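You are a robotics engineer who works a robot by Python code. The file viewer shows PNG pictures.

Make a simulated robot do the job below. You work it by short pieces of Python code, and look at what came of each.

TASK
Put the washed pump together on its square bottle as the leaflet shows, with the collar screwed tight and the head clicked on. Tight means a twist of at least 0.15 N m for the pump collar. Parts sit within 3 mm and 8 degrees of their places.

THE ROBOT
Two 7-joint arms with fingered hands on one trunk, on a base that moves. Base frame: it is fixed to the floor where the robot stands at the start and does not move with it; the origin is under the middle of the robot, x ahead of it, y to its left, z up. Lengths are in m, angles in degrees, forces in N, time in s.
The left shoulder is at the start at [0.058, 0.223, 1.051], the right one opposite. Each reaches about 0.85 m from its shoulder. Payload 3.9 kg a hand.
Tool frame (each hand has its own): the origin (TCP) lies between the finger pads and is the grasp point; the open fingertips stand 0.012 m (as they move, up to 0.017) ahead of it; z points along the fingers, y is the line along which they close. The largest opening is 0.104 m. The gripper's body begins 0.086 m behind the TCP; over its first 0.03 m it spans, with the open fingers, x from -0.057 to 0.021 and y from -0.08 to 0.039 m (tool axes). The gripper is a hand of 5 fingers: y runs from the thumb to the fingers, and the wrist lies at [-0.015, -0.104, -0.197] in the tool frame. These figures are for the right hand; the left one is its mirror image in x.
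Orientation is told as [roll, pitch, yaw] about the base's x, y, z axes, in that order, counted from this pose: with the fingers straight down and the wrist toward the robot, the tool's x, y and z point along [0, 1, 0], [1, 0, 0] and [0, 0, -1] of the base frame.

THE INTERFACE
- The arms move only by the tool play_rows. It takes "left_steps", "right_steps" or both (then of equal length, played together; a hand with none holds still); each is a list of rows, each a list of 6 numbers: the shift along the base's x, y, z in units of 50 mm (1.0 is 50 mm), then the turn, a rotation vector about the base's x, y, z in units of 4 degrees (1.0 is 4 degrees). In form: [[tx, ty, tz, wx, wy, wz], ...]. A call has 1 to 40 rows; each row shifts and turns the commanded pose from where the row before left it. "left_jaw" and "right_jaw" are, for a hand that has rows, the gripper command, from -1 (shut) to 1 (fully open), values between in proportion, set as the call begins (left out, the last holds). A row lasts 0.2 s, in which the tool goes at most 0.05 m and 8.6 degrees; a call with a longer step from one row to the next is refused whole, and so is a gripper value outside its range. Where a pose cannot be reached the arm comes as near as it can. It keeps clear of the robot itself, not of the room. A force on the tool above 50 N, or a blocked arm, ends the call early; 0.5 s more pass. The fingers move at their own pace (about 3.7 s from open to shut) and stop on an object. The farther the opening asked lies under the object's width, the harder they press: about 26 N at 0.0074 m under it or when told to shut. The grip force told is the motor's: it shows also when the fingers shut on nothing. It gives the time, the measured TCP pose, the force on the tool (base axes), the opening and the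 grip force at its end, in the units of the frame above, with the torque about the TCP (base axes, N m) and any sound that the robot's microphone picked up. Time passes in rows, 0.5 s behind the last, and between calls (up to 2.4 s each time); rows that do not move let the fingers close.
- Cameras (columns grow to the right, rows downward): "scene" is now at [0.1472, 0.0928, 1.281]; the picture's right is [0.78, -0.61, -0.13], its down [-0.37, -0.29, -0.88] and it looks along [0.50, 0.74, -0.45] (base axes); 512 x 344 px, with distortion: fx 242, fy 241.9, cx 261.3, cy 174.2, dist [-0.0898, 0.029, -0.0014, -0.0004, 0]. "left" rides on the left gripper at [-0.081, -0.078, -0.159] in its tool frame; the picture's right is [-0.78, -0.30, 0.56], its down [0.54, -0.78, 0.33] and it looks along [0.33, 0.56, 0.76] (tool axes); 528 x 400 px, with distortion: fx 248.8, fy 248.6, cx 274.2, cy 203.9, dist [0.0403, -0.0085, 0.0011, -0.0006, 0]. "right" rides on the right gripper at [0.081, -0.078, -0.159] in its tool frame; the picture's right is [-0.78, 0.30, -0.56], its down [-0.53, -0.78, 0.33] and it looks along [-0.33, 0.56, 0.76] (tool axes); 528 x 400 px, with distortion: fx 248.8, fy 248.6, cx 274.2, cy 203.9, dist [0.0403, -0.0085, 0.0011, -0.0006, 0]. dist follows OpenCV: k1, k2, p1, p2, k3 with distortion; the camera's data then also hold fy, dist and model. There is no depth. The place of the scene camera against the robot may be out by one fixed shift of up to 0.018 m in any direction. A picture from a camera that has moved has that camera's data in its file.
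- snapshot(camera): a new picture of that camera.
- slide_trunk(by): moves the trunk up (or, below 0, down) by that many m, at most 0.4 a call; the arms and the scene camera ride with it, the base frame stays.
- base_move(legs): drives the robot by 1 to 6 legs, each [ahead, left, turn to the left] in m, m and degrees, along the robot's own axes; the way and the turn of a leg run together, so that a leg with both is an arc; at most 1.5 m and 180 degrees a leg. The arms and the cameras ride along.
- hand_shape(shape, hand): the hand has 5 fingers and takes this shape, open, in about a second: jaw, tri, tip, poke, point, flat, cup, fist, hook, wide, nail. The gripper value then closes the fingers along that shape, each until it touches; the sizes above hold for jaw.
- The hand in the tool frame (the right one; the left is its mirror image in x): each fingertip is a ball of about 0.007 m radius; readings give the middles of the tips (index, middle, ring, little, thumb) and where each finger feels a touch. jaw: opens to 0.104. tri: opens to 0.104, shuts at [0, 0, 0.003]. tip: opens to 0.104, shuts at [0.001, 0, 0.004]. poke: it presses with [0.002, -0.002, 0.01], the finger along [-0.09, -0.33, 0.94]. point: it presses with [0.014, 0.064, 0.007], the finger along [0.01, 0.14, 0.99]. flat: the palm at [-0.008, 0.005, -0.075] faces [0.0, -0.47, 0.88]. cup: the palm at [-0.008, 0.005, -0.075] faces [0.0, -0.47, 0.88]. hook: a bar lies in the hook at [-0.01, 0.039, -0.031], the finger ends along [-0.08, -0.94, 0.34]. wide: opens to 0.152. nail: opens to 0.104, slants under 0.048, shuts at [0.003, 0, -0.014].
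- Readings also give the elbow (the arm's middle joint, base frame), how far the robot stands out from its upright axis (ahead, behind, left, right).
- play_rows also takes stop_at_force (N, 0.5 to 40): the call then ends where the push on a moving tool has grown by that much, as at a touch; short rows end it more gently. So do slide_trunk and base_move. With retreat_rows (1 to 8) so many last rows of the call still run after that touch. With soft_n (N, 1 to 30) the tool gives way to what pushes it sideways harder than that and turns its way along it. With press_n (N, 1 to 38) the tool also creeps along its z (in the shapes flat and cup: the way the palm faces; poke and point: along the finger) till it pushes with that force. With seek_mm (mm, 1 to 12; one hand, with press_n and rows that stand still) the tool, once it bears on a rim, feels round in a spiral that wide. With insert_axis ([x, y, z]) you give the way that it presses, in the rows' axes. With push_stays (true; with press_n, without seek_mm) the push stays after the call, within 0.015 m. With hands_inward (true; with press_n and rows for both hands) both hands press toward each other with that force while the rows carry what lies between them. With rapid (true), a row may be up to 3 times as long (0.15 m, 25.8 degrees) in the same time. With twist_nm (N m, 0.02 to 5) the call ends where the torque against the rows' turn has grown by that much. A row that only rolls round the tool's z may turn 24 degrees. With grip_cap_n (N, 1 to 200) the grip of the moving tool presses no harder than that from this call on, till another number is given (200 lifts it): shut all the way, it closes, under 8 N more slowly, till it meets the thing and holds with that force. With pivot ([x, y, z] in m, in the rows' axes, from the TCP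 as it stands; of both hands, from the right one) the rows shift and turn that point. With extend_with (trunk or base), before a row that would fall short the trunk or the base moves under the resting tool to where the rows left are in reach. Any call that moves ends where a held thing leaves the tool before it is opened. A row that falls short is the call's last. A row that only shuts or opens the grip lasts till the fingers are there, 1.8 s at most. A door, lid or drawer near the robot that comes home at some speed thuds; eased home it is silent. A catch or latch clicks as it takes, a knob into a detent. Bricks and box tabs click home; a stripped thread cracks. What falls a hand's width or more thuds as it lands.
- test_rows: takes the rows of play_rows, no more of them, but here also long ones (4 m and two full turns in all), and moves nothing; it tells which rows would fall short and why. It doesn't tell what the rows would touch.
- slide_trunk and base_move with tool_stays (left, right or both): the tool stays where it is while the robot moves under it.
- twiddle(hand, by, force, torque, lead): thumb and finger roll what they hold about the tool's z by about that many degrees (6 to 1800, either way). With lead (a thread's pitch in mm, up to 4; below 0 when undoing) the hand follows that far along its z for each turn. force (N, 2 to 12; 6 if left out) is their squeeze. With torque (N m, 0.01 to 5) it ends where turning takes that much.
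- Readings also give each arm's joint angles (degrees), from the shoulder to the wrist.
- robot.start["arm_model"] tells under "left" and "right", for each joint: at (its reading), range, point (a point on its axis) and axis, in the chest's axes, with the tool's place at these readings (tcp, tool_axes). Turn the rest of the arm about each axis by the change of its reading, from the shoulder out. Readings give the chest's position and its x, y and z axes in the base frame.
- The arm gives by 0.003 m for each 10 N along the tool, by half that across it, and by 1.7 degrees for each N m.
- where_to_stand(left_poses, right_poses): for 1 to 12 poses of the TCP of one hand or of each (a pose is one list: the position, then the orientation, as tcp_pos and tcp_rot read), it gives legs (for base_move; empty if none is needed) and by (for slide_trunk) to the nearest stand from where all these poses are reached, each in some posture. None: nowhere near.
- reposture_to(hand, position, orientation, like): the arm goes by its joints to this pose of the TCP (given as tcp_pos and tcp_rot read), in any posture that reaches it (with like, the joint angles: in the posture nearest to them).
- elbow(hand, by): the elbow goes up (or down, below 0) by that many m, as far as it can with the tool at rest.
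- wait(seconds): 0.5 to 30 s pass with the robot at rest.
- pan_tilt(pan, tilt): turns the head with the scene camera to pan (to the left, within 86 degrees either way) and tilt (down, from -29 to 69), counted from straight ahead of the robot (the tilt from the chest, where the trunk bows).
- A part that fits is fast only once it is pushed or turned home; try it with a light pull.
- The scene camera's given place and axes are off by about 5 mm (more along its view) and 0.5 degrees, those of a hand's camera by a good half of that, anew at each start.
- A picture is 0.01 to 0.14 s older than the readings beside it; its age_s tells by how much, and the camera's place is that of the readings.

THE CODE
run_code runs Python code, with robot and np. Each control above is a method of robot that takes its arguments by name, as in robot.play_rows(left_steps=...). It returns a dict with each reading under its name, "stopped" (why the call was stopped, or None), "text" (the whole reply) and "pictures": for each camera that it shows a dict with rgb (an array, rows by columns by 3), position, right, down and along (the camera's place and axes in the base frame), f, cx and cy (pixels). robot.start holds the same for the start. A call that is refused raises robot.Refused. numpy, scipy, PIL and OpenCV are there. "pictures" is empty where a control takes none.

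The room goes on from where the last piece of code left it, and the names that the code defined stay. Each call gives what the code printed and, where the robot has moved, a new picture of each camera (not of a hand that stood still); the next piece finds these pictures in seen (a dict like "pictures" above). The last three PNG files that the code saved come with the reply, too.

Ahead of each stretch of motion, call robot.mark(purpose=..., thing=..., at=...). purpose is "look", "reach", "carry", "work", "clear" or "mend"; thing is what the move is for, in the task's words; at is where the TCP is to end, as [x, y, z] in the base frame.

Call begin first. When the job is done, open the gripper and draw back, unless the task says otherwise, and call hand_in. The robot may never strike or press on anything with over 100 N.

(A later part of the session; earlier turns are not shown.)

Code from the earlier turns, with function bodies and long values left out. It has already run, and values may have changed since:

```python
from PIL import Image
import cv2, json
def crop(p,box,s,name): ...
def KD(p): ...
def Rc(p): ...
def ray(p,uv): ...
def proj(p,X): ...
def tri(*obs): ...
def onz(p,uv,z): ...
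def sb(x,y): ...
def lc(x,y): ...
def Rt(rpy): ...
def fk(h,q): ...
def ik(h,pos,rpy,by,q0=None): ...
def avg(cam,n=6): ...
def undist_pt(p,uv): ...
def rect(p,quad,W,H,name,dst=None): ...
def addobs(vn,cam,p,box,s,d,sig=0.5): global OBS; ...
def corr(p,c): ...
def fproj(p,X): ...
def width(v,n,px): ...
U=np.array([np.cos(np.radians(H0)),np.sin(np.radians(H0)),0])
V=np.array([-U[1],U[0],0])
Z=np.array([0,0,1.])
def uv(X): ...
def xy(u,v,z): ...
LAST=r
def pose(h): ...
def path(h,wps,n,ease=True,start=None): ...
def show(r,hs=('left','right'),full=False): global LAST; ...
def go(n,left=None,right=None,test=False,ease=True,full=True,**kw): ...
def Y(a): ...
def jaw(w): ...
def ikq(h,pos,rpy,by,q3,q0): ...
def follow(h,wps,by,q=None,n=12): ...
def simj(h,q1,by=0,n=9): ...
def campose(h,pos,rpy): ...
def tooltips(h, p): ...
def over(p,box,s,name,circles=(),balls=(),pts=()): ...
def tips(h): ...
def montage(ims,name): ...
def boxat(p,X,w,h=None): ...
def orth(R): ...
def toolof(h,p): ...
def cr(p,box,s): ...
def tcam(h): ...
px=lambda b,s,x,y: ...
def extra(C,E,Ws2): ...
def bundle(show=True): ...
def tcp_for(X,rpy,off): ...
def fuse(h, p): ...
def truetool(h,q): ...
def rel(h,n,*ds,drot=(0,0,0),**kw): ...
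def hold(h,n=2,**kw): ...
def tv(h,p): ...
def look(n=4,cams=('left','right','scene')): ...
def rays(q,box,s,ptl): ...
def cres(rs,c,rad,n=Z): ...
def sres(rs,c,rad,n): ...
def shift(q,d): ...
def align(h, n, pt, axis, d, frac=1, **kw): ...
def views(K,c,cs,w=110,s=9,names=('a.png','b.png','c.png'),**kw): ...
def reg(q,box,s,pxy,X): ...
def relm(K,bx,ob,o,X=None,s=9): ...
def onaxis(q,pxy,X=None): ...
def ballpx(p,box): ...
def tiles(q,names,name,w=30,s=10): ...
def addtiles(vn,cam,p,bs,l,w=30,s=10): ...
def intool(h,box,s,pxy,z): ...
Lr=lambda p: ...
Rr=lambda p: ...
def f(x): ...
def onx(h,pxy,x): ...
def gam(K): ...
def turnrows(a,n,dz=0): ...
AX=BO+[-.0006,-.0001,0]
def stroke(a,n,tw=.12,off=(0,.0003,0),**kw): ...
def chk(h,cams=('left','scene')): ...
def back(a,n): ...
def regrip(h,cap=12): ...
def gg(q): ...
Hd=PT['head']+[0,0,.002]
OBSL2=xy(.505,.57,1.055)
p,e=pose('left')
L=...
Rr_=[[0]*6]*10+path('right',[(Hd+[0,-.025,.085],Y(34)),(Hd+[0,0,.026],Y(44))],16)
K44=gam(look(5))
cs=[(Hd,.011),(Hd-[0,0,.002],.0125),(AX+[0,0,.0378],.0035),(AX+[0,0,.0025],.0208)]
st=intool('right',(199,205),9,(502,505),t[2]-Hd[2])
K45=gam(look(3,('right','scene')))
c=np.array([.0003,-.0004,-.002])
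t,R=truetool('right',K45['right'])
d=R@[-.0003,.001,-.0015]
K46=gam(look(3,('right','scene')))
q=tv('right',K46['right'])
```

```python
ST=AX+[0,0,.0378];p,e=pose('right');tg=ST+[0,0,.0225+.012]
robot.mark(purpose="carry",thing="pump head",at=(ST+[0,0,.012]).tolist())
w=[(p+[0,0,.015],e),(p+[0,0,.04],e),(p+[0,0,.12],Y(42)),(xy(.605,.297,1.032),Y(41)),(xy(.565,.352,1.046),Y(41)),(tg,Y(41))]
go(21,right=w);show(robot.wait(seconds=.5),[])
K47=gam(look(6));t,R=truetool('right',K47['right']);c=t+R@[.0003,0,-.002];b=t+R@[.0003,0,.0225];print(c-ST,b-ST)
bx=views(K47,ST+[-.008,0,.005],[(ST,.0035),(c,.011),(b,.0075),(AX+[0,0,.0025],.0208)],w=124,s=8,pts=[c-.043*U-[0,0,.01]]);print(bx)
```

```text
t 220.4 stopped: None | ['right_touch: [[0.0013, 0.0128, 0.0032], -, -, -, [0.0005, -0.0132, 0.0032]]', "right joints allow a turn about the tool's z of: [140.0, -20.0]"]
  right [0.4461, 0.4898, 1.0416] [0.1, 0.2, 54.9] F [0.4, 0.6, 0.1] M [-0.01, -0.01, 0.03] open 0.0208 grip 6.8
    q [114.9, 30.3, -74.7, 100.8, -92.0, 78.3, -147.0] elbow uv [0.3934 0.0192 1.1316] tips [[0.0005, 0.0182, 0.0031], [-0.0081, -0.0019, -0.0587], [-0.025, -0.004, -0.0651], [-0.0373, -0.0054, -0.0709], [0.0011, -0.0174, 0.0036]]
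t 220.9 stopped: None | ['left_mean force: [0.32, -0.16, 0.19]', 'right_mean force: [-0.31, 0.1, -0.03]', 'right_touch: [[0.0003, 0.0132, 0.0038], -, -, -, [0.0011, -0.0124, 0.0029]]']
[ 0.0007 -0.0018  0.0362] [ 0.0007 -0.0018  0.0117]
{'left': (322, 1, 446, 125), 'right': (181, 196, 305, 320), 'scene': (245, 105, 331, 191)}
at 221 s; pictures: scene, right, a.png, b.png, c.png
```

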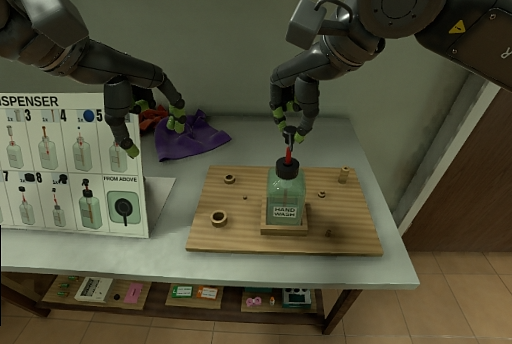

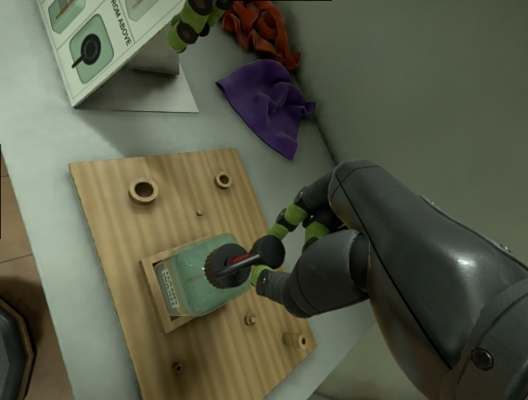

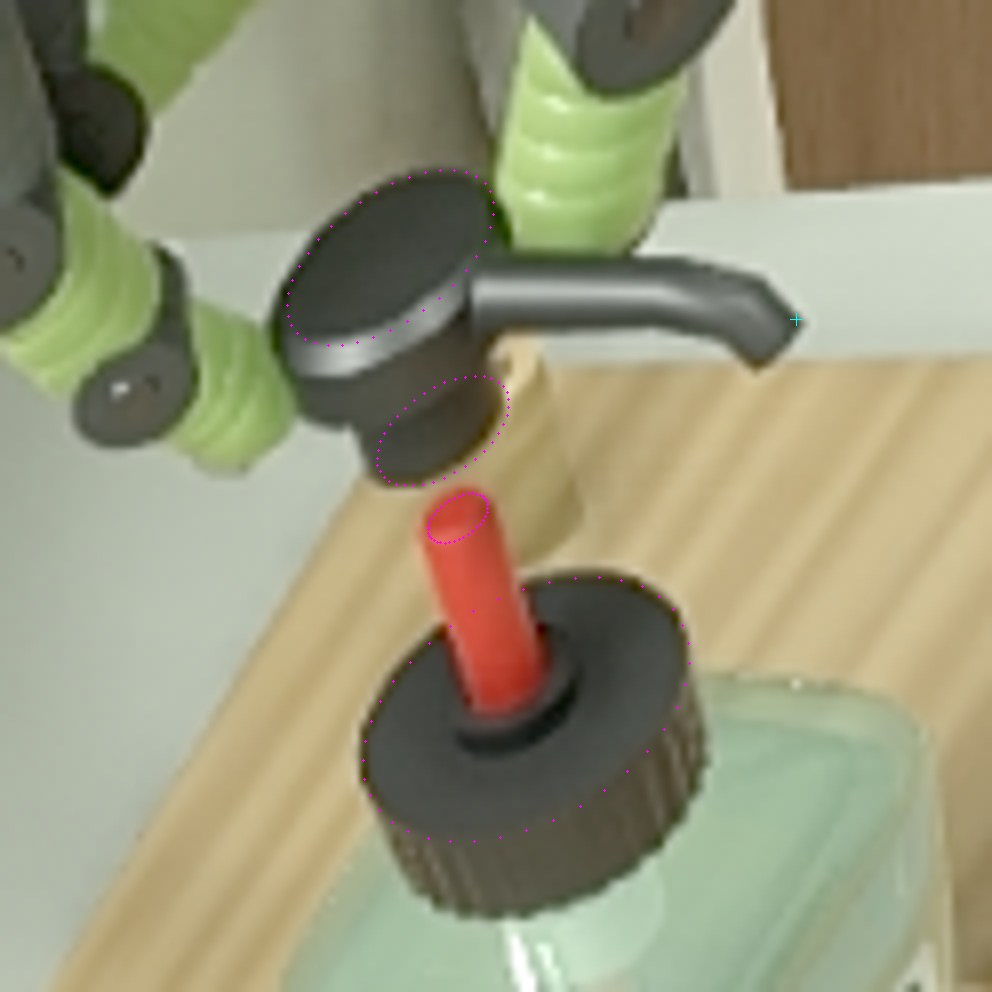

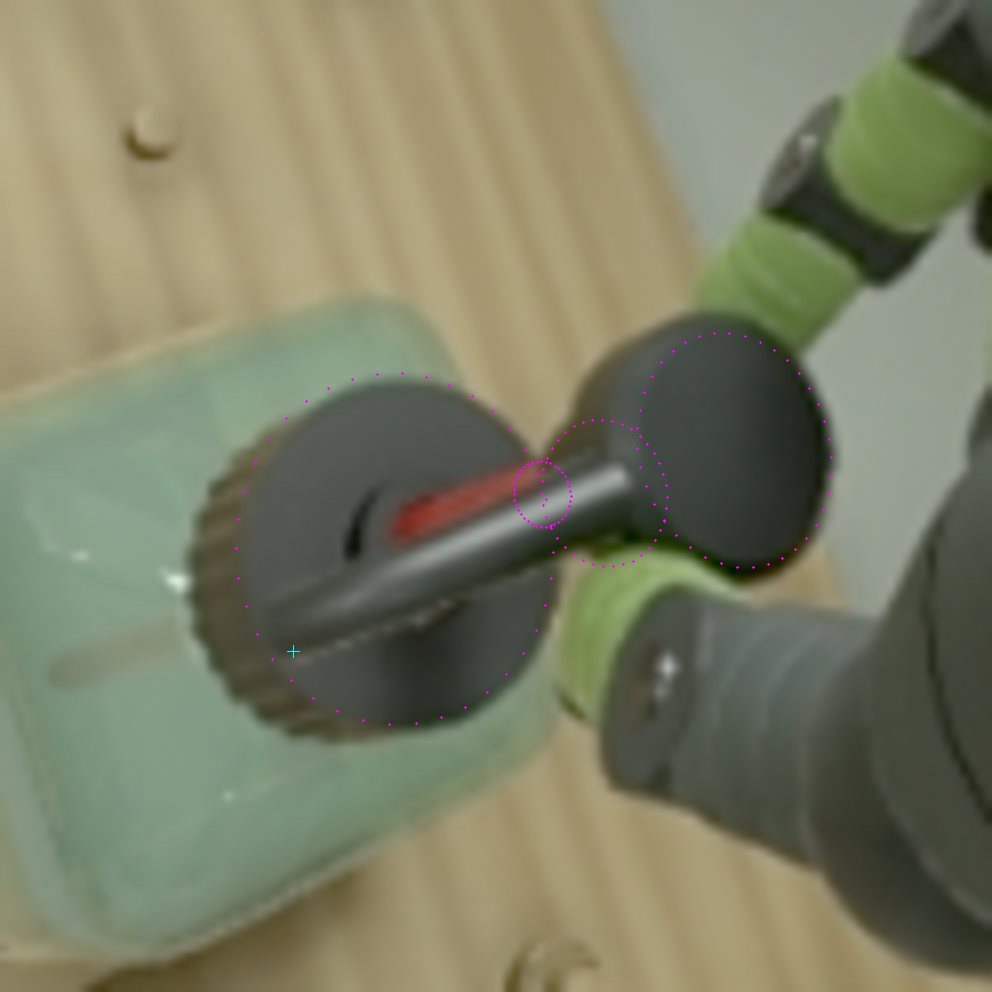

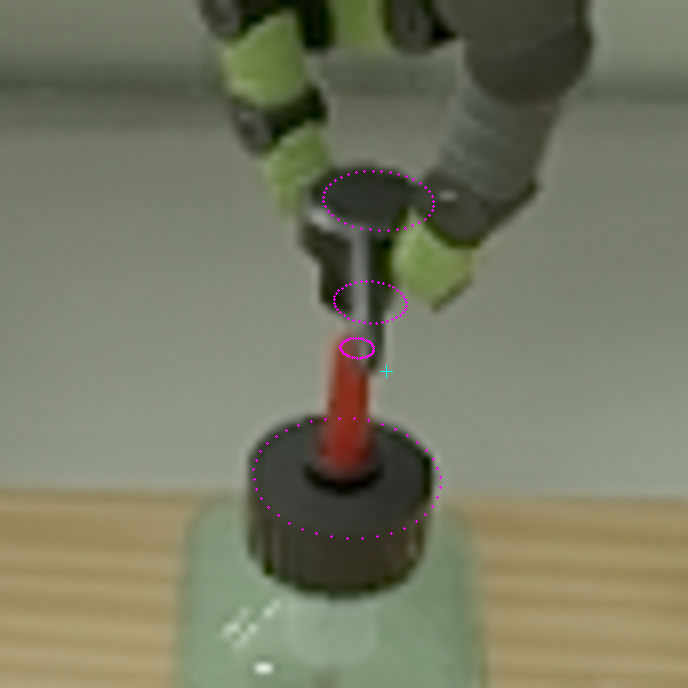

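```python
CTp=AX+[0,0,.0025];ob={'left':(526,706),'right':(404,555),'scene':(341,474)}
# the ellipse centres of the overlay, to take out the perspective bias
for k,o0 in {'left':(526,709),'right':(396,549),'scene':(347,478)}.items():
    ob[k]=tuple(np.array(ob[k])-o0+(fproj(K47[k],CTp)[0]+.5-bx[k][:2])*8)
ht,Q=relm(K47,bx,ob,{'left':(391,257),'right':(736,447),'scene':(366,197)},X=CTp,s=8)
hb_,Q=relm(K47,bx,ob,{'left':(434,430),'scene':(355,298)},X=CTp,s=8)
s_,Q=relm(K47,bx,ob,{'left':(458,513),'scene':(351,343)},X=CTp,s=8)
sp,Q=relm(K47,bx,ob,{'left':(781,345),'right':(283,622),'scene':(372,372)},X=CTp,s=8)
print('spout az',np.degrees(np.arctan2(*(ht-sp)[1::-1])),ht-sp)
def topview(q,z,name=None,w=.07,n=700,c=None):
    c=uv(AX) if c is None else c;g=np.linspace(w,-w,n);uu,vv=np.meshgrid(g,g,indexing='ij')
    X=(c[0]+uu.ravel())[:,None]*U+(c[1]+vv.ravel())[:,None]*V+z*Z;m=fproj(q,X).reshape(n,n,2).astype('float32')
    a=cv2.remap(np.asarray(q['rgb']).astype('uint8'),m[...,0],m[...,1],cv2.INTER_CUBIC);a[::50,::4]=(255,0,255);a[::4,::50]=(255,0,255)
    return Image.fromarray(a)
montage([topview(K47['right'],.84),topview(K46['right'],.84)],'a.png')
montage([topview(K47['left'],.84),topview(K47['scene'],.84)],'b.png')
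```

```text
rel [-0.0009 -0.0009  0.0722] [0.0001, 0.0, 0.0001]
rel [-0.0001 -0.0003  0.0478] [0.0005, 0.0005]
rel [-0.0001 -0.      0.0356] [0.0, 0.0]
rel [-0.0416 -0.0096  0.0603] [0.0004, 0.0012, 0.0012]
spout az 12.02658563912176 [0.0406 0.0087 0.0119]
at 221 s; pictures: a.png, b.png
```

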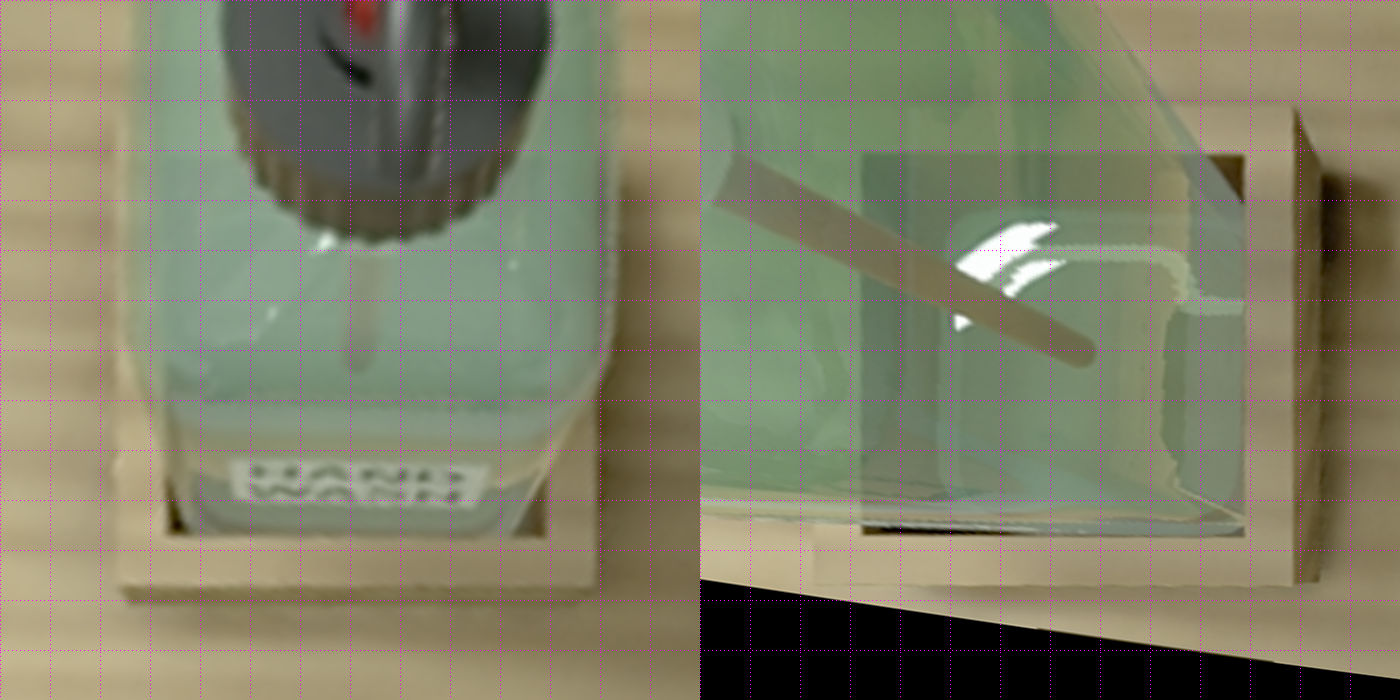

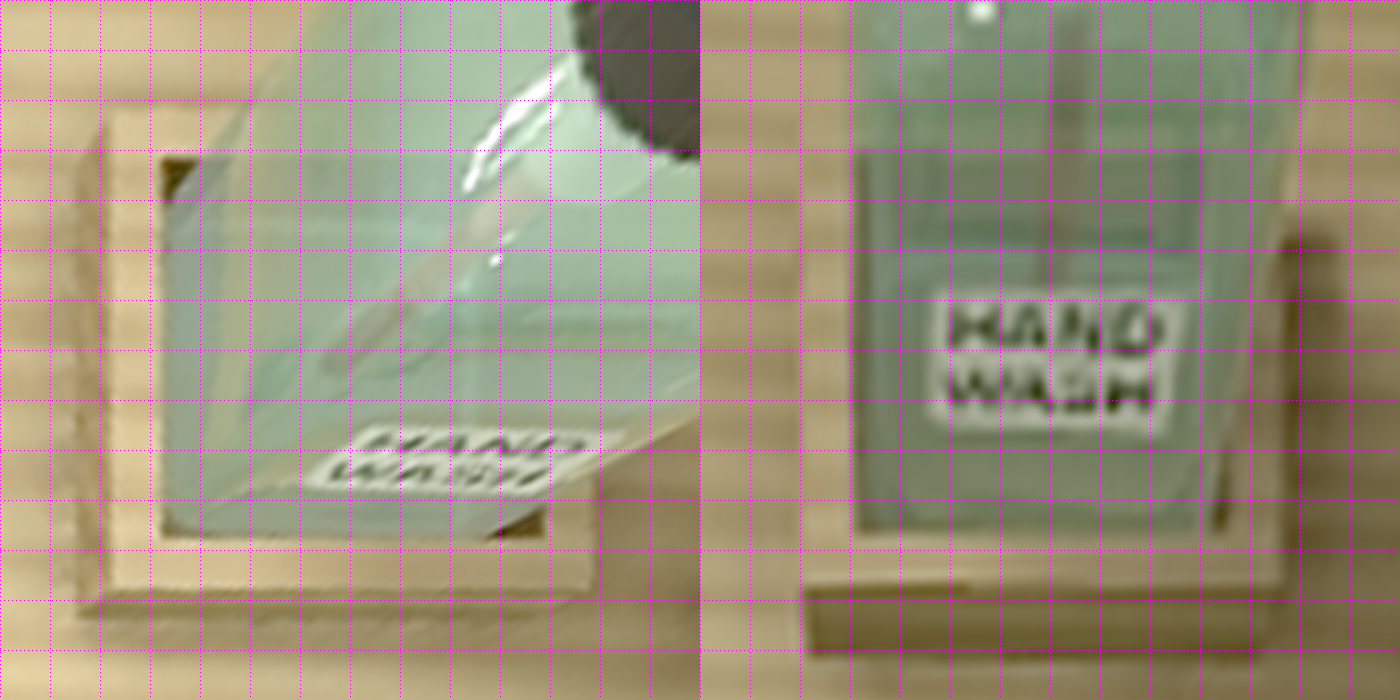

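```python
rows=[[.00015/.05,.0003/.05,-.004/.05,0,0,0]]*2+[[0,0,-.002/.05,0,0,0]]*6
show(robot.play_rows(right_steps=rows,stop_at_force=2.5),['right']);show(robot.wait(seconds=.5),[])
def hchk():
    K=gam(look(4));t,R=truetool('right',K['right']);c=t+R@[.0003,0,-.002];b=t+R@[.0003,0,.0225];print('top',c-ST,'bottom',b-ST)
    cs=[(ST,.0035),(c,.011),(b,.0075),(CTp,.0208)]
    montage([over(K['left'],(335,20,435,130),7,None,circles=cs),over(K['right'],(200,200,300,310),7,None,circles=cs[1:2])],'a.png');over(K['scene'],(250,115,326,191),9,'b.png');return K
K48=hchk()
```

```text
t 223.0 stopped: stopped in row 8 (right hand): the force on the tool changed by as much as was asked; the commanded pose now lies on the row's line, as far along as the tool got | ['right_touch: [[0.0008, 0.0134, 0.0044], -, -, -, [0.001, -0.0129, 0.0035]]', "right joints allow a turn about the tool's z of: [150.0, -20.0]", "stopped in row 8 (right hand): the force on the tool changed by as much as was asked; the commanded pose now lies on the row's line, as far along as the tool got"]
  right [0.4459, 0.4921, 1.028] [0.0, 0.3, 55.0] F [-0.5, 0.1, 1.7] M [-0.02, -0.01, -0.06] open 0.0212 grip 7.2
t 223.5 stopped: None | ['left_mean force: [-0.03, 0.08, -0.51]', 'right_mean force: [0.07, -0.1, 1.18]', 'right_touch: [[0.0003, 0.0123, 0.0048], -, -, -, [0.0007, -0.0129, 0.0033]]']
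top [-0.0002 -0.0003  0.0223] bottom [-0.0003 -0.0003 -0.0022]
at 223 s; pictures: scene, right, a.png, b.png
```

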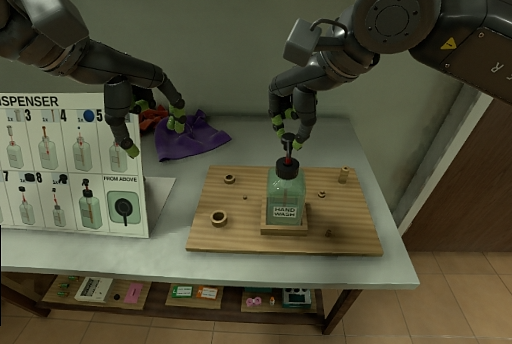

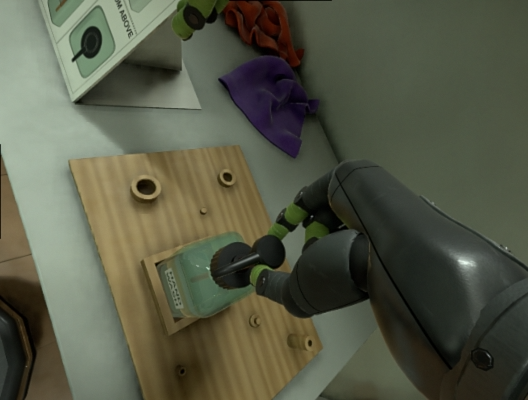

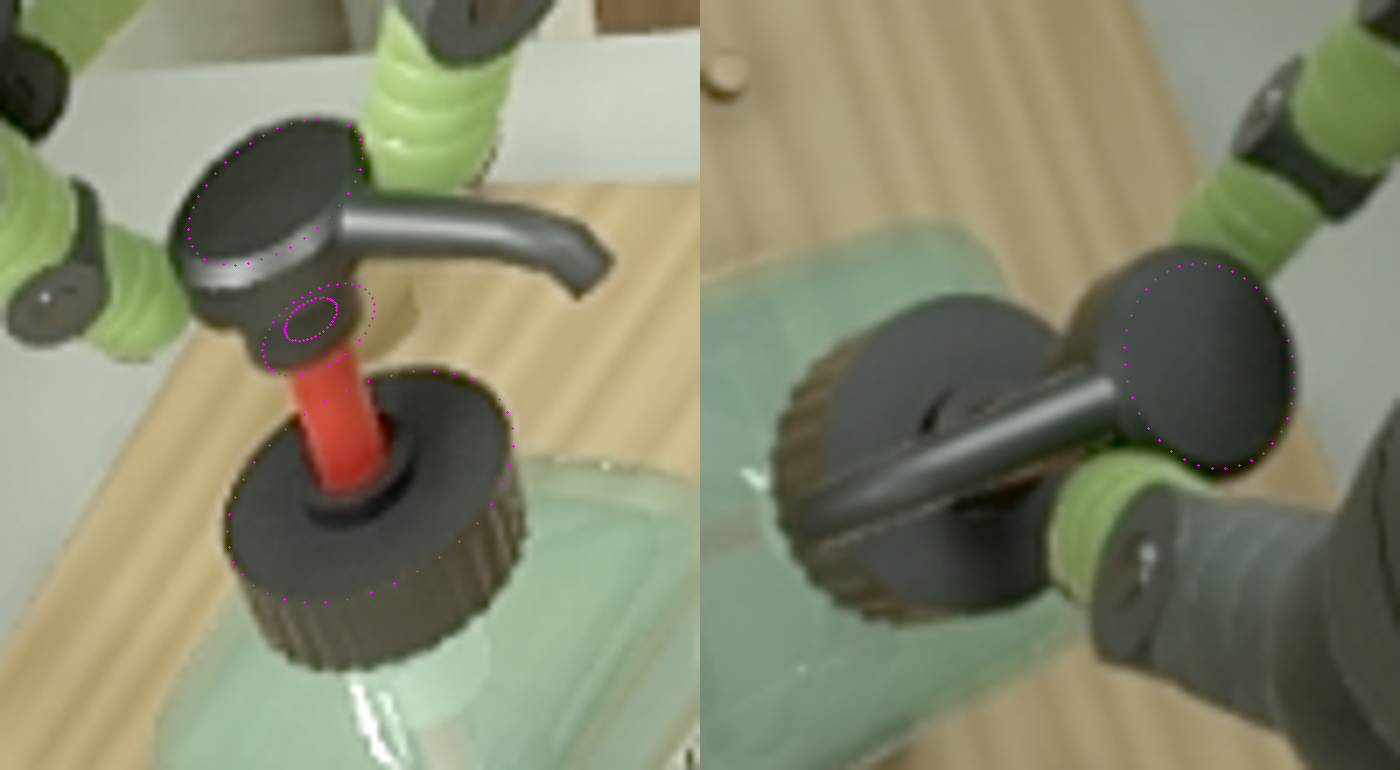

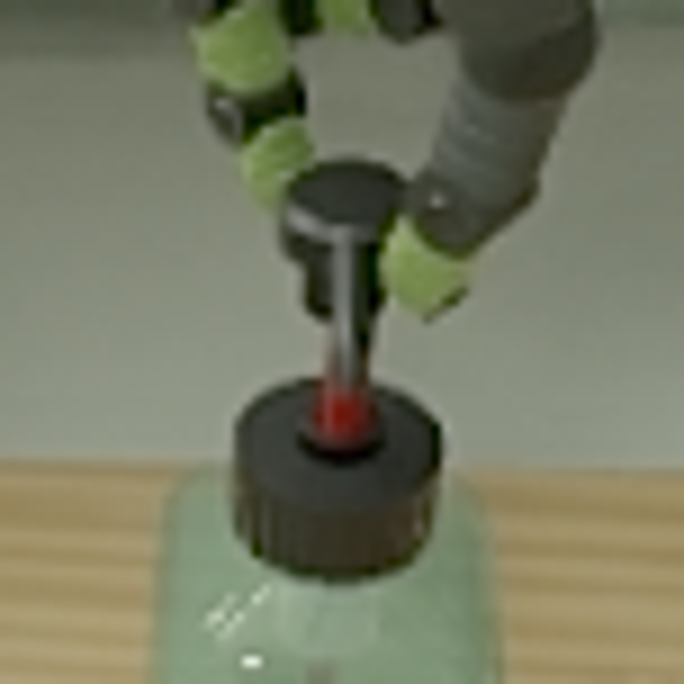

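```python
K49=gam(look(10))
over(K49['left'],(355,40,405,95),18,'a.png',circles=[(AX+[0,0,z],.0044) for z in(.008,.016,.024)]+[(ST-[0,0,.0018],.0072)])
over(K49['scene'],(274,130,304,172),22,'b.png',circles=[(AX+[0,0,z],.0044) for z in(.008,.016,.024)]+[(ST-[0,0,.0018],.0072),(CTp,.0208)])
over(K49['right'],(215,230,290,295),13,'c.png',circles=[(AX+[0,0,z],.0044) for z in(.008,)]+[(ST-[0,0,.0018],.0072),(CTp,.0208),(ST+[0,0,.0225],.011)]);
```

```text
at 223 s; pictures: a.png, b.png, c.png
```

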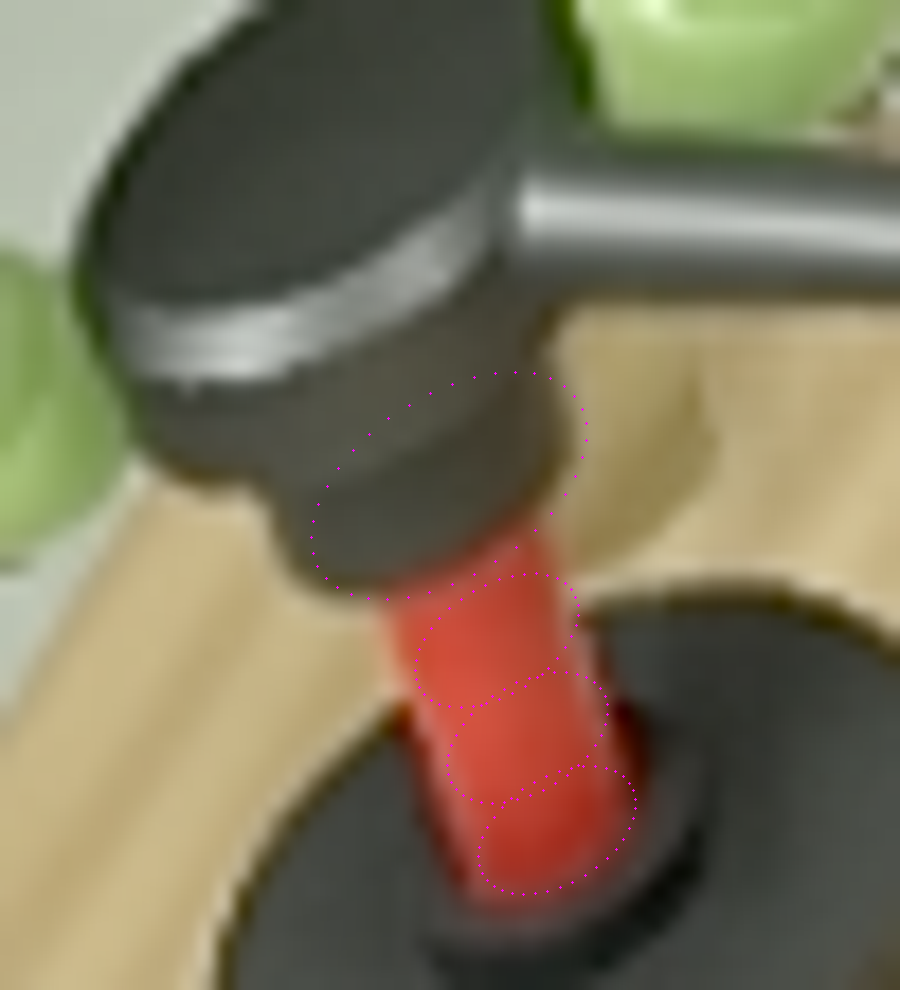

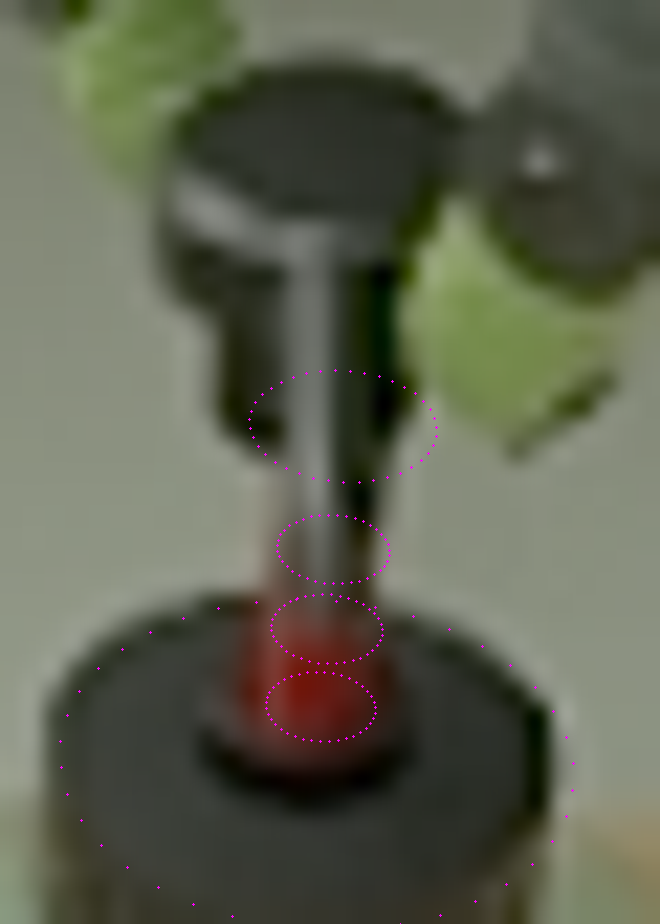

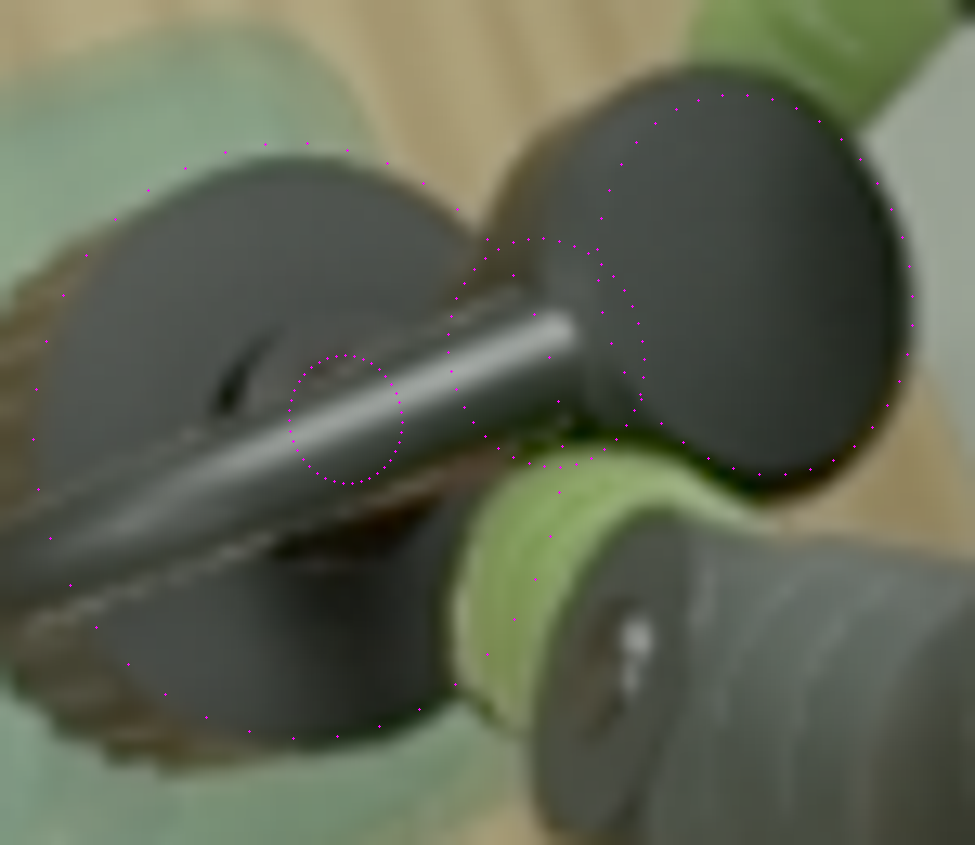

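```python
robot.mark(purpose="work",thing="pump head",at=(ST-[0,0,.002]).tolist())
d=-.0004*U-.0009*V
rows=[[d[0]/.1,d[1]/.1,0,0,0,0]]*2+[[0,0,-.0015/.05,0,0,0]]*18
show(robot.play_rows(right_steps=rows,stop_at_force=9,right_jaw=-1,grip_cap_n=18),['right'],True);show(robot.wait(seconds=.5),['right'])
K50=hchk()
```

```text
t 226.4 stopped: stopped in row 12 (right hand): the force on the tool changed by as much as was asked; the commanded pose now lies on the row's line, as far along as the tool got | ['right_touch: [[0.0048, 0.0143, 0.0038], -, -, -, [0.0045, -0.0123, 0.0031]]', "right joints allow a turn about the tool's z of: [150.0, -20.0]", 'heard: snap', "stopped in row 12 (right hand): the force on the tool changed by as much as was asked; the commanded pose now lies on the row's line, as far along as the tool got"]
  right [0.4468, 0.4902, 1.0196] [0.1, 0.0, 54.9] F [1.1, 0.0, 0.1] M [0.0, -0.02, 0.0] open 0.0209 grip 17.5
    q [112.7, 31.0, -75.6, 103.0, -94.4, 76.6, -145.8] elbow uv [0.3951 0.017  1.1198] tips [[0.0039, 0.0168, 0.0038], [-0.0081, -0.0019, -0.0587], [-0.0258, -0.0041, -0.066], [-0.0373, -0.0054, -0.0709], [0.0035, -0.0171, 0.0031]]
t 226.9 stopped: None | ['left_mean force: [-0.16, -0.14, 0.0]', 'right_mean force: [0.39, -0.49, -0.19]', 'right_touch: [[0.0039, 0.0142, 0.0035], -, -, -, [0.0036, -0.0129, 0.0031]]']
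  right [0.4468, 0.4903, 1.02] [0.1, -0.1, 54.9] F [0.5, -1.0, -0.2] M [-0.01, -0.01, 0.01] open 0.0209 grip 17.7
top [ 0.0004 -0.0008  0.015 ] bottom [ 0.0004 -0.0007 -0.0095]
at 227 s; pictures: scene, right, a.png, b.png
```

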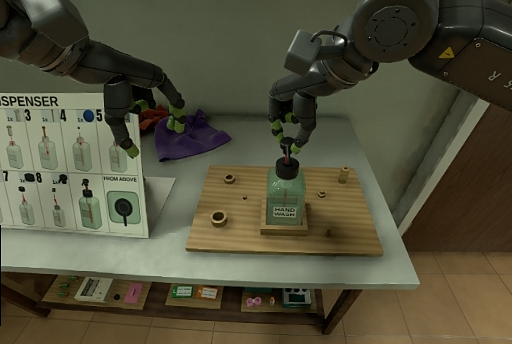

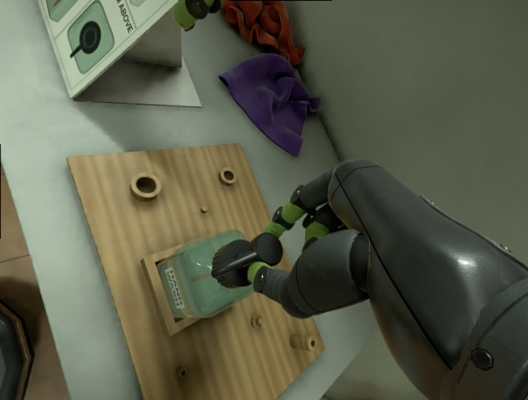

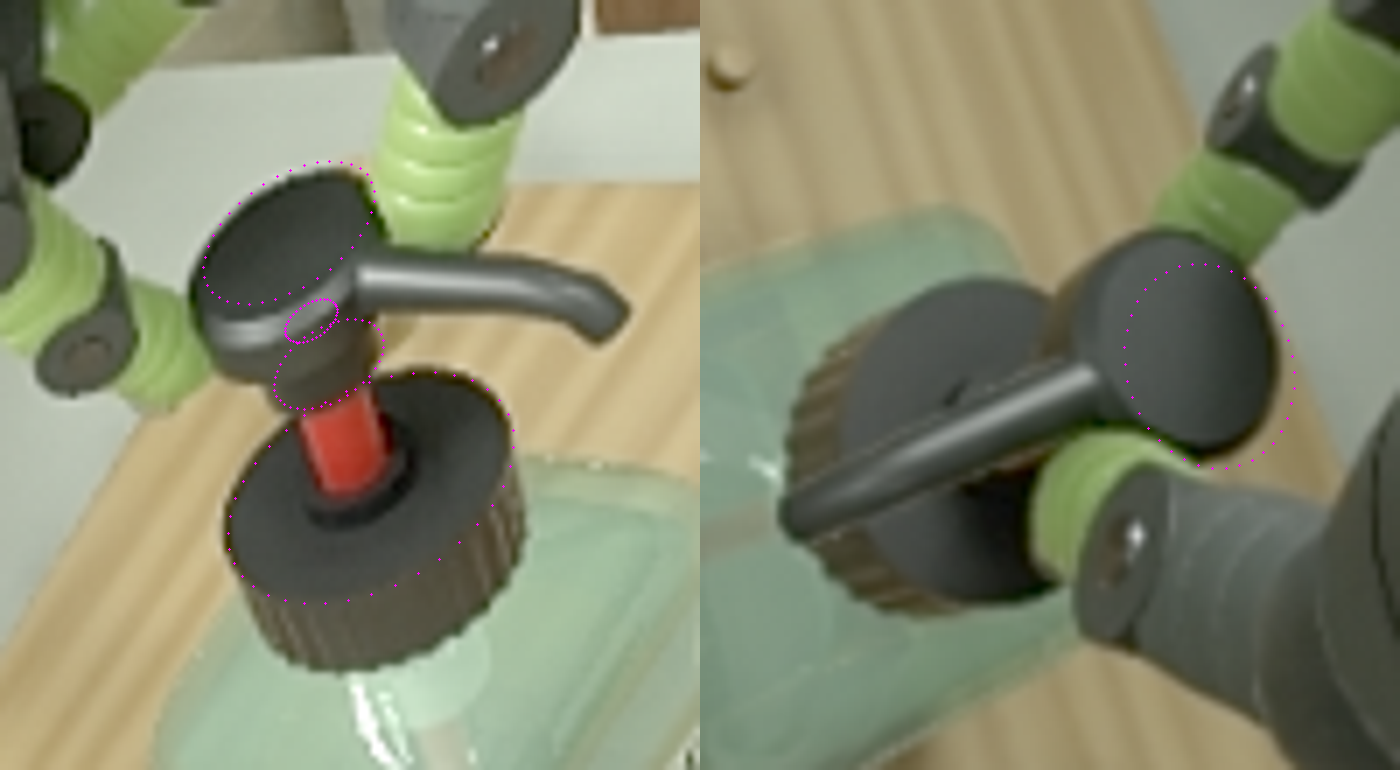

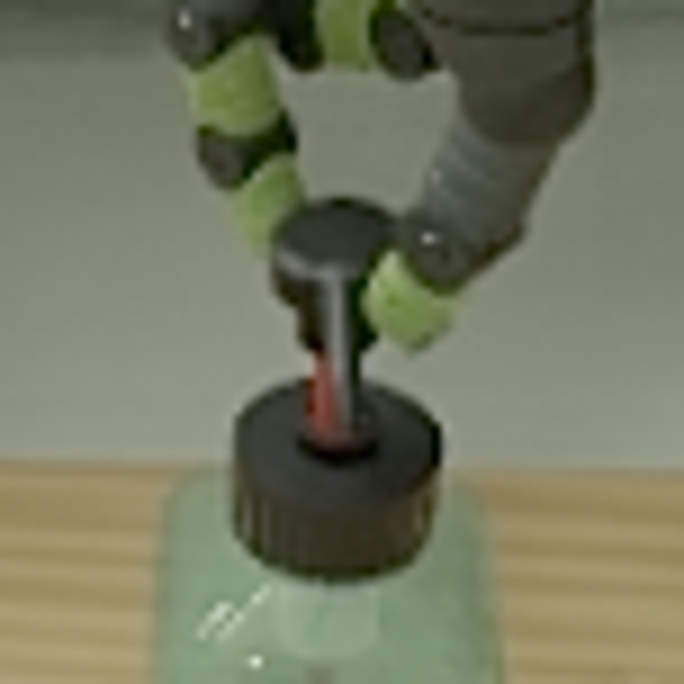

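```python
def hv(K,h):
    c=ST+[0,0,h];a=np.radians(12.3);dirn=np.array([np.cos(a),np.sin(a),0])
    return views(K,ST+[-.008,0,-.004],[(c,.011),(c-[0,0,.0243],.0072),(CTp,.0208)],w=124,s=8,pts=[c-.0415*dirn-[0,0,.012],CTp,c])
bx=hv(K50,.015);print(bx)
```

```text
{'left': (324, 8, 448, 132), 'right': (189, 194, 313, 318), 'scene': (245, 110, 331, 196)}
at 227 s; pictures: a.png, b.png, c.png
```

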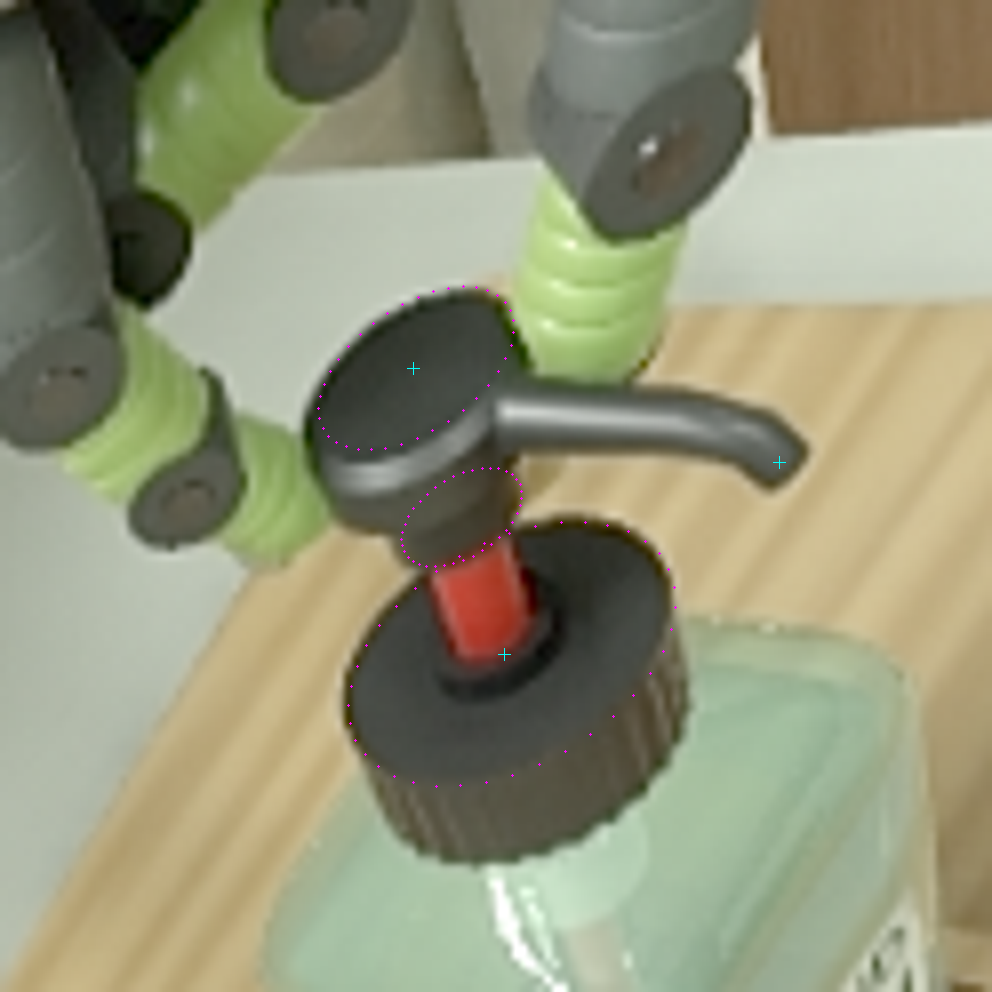

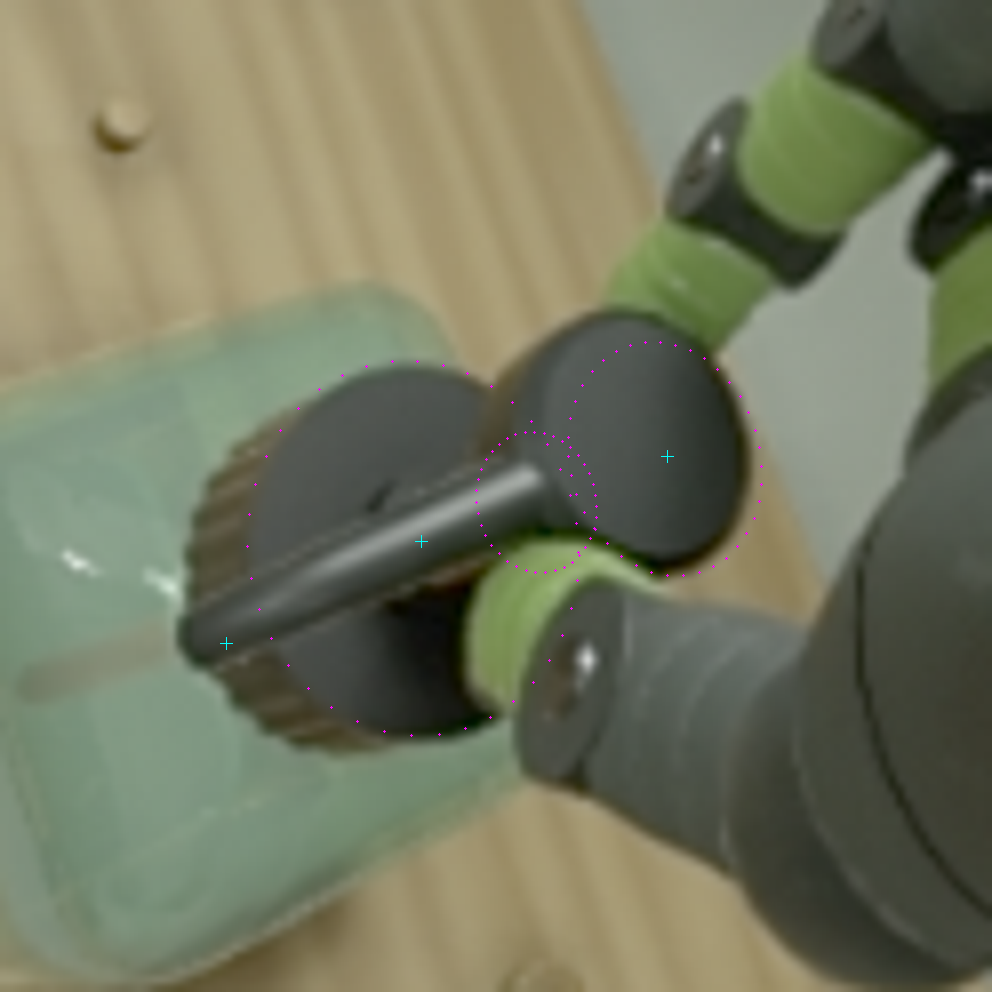

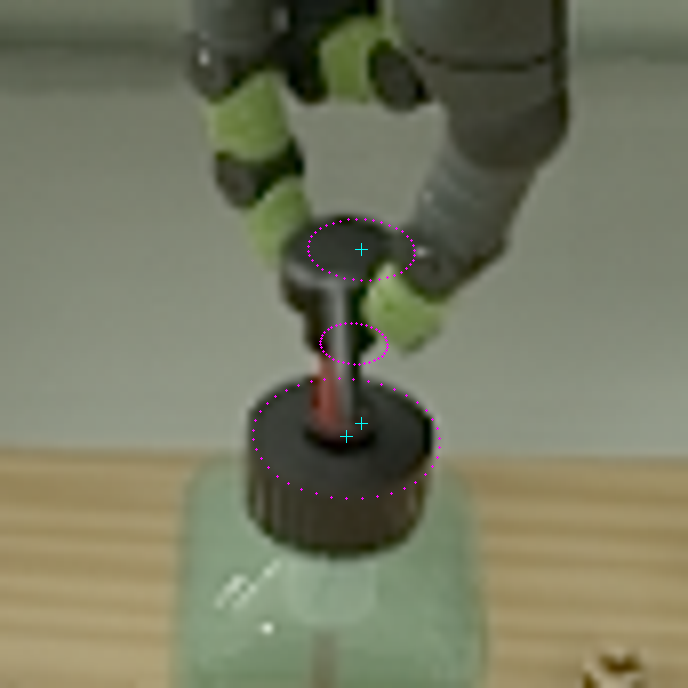

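```python
ob={'left':(503,652),'right':(427,546),'scene':(340,433)}
ht,Q=relm(K50,bx,ob,{'left':(414,377),'right':(645,435),'scene':(343,246)},X=CTp,s=8)
sp,Q=relm(K50,bx,ob,{'left':(787,472),'right':(212,632),'scene':(346,424)},X=CTp,s=8)
print('spout az',np.degrees(np.arctan2(*(ht-sp)[1::-1])),ht-sp)
assert np.abs(ht[:2]).max()<.005
rows=[[-ht[0]/.1,-ht[1]/.1,.001/.05,0,0,0]]*2+[[0,0,.001/.05,0,0,0]]*10
show(robot.play_rows(right_steps=rows,stop_at_force=2.2),['right'],True);show(robot.wait(seconds=1),['right'])
K51=gam(look(4));t,R=truetool('right',K51['right']);h=t[2]+.002-ST[2];print(h);bx=hv(K51,h)
```

```text
rel [-0.0035  0.0023  0.0521] [0.0003, 0.0005, 0.0005]
rel [-0.0426 -0.0075  0.0386] [0.0003, 0.0004, 0.0002]
spout az 13.991631854169366 [0.0391 0.0097 0.0135]
t 229.3 stopped: stopped in row 10 (right hand): the force on the tool changed by as much as was asked; the commanded pose now lies on the row's line, as far along as the tool got | ['right_touch: [[0.0045, 0.0147, 0.0035], -, -, -, [0.0051, -0.0121, 0.0028]]', "right joints allow a turn about the tool's z of: [150.0, -20.0]", "stopped in row 10 (right hand): the force on the tool changed by as much as was asked; the commanded pose now lies on the row's line, as far along as the tool got"]
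  right [0.4497, 0.4894, 1.0272] [0.1, -0.1, 54.9] F [0.3, 0.1, -1.2] M [0.0, -0.02, 0.04] open 0.0212 grip 18.4
    q [113.2, 31.0, -75.1, 102.2, -93.7, 77.1, -146.6] elbow uv [0.392  0.0171 1.1233] tips [[0.0039, 0.0168, 0.0038], [-0.0081, -0.0019, -0.0587], [-0.0258, -0.0041, -0.066], [-0.0373, -0.0054, -0.0709], [0.0058, -0.0169, 0.0035]]
t 230.3 stopped: None | ['left_mean force: [-0.27, -0.05, 0.3]', 'right_mean force: [0.25, -0.03, -0.89]', 'right_touch: [[0.0053, 0.0129, 0.0038], -, -, -, [0.005, -0.0121, 0.0034]]']
  right [0.4497, 0.4895, 1.0272] [0.1, -0.1, 54.9] F [0.9, 0.2, -0.3] M [-0.03, -0.02, 0.04] open 0.0206 grip 18.2
0.0221625178229945
at 230 s; pictures: scene, right, a.png, b.png, c.png
```

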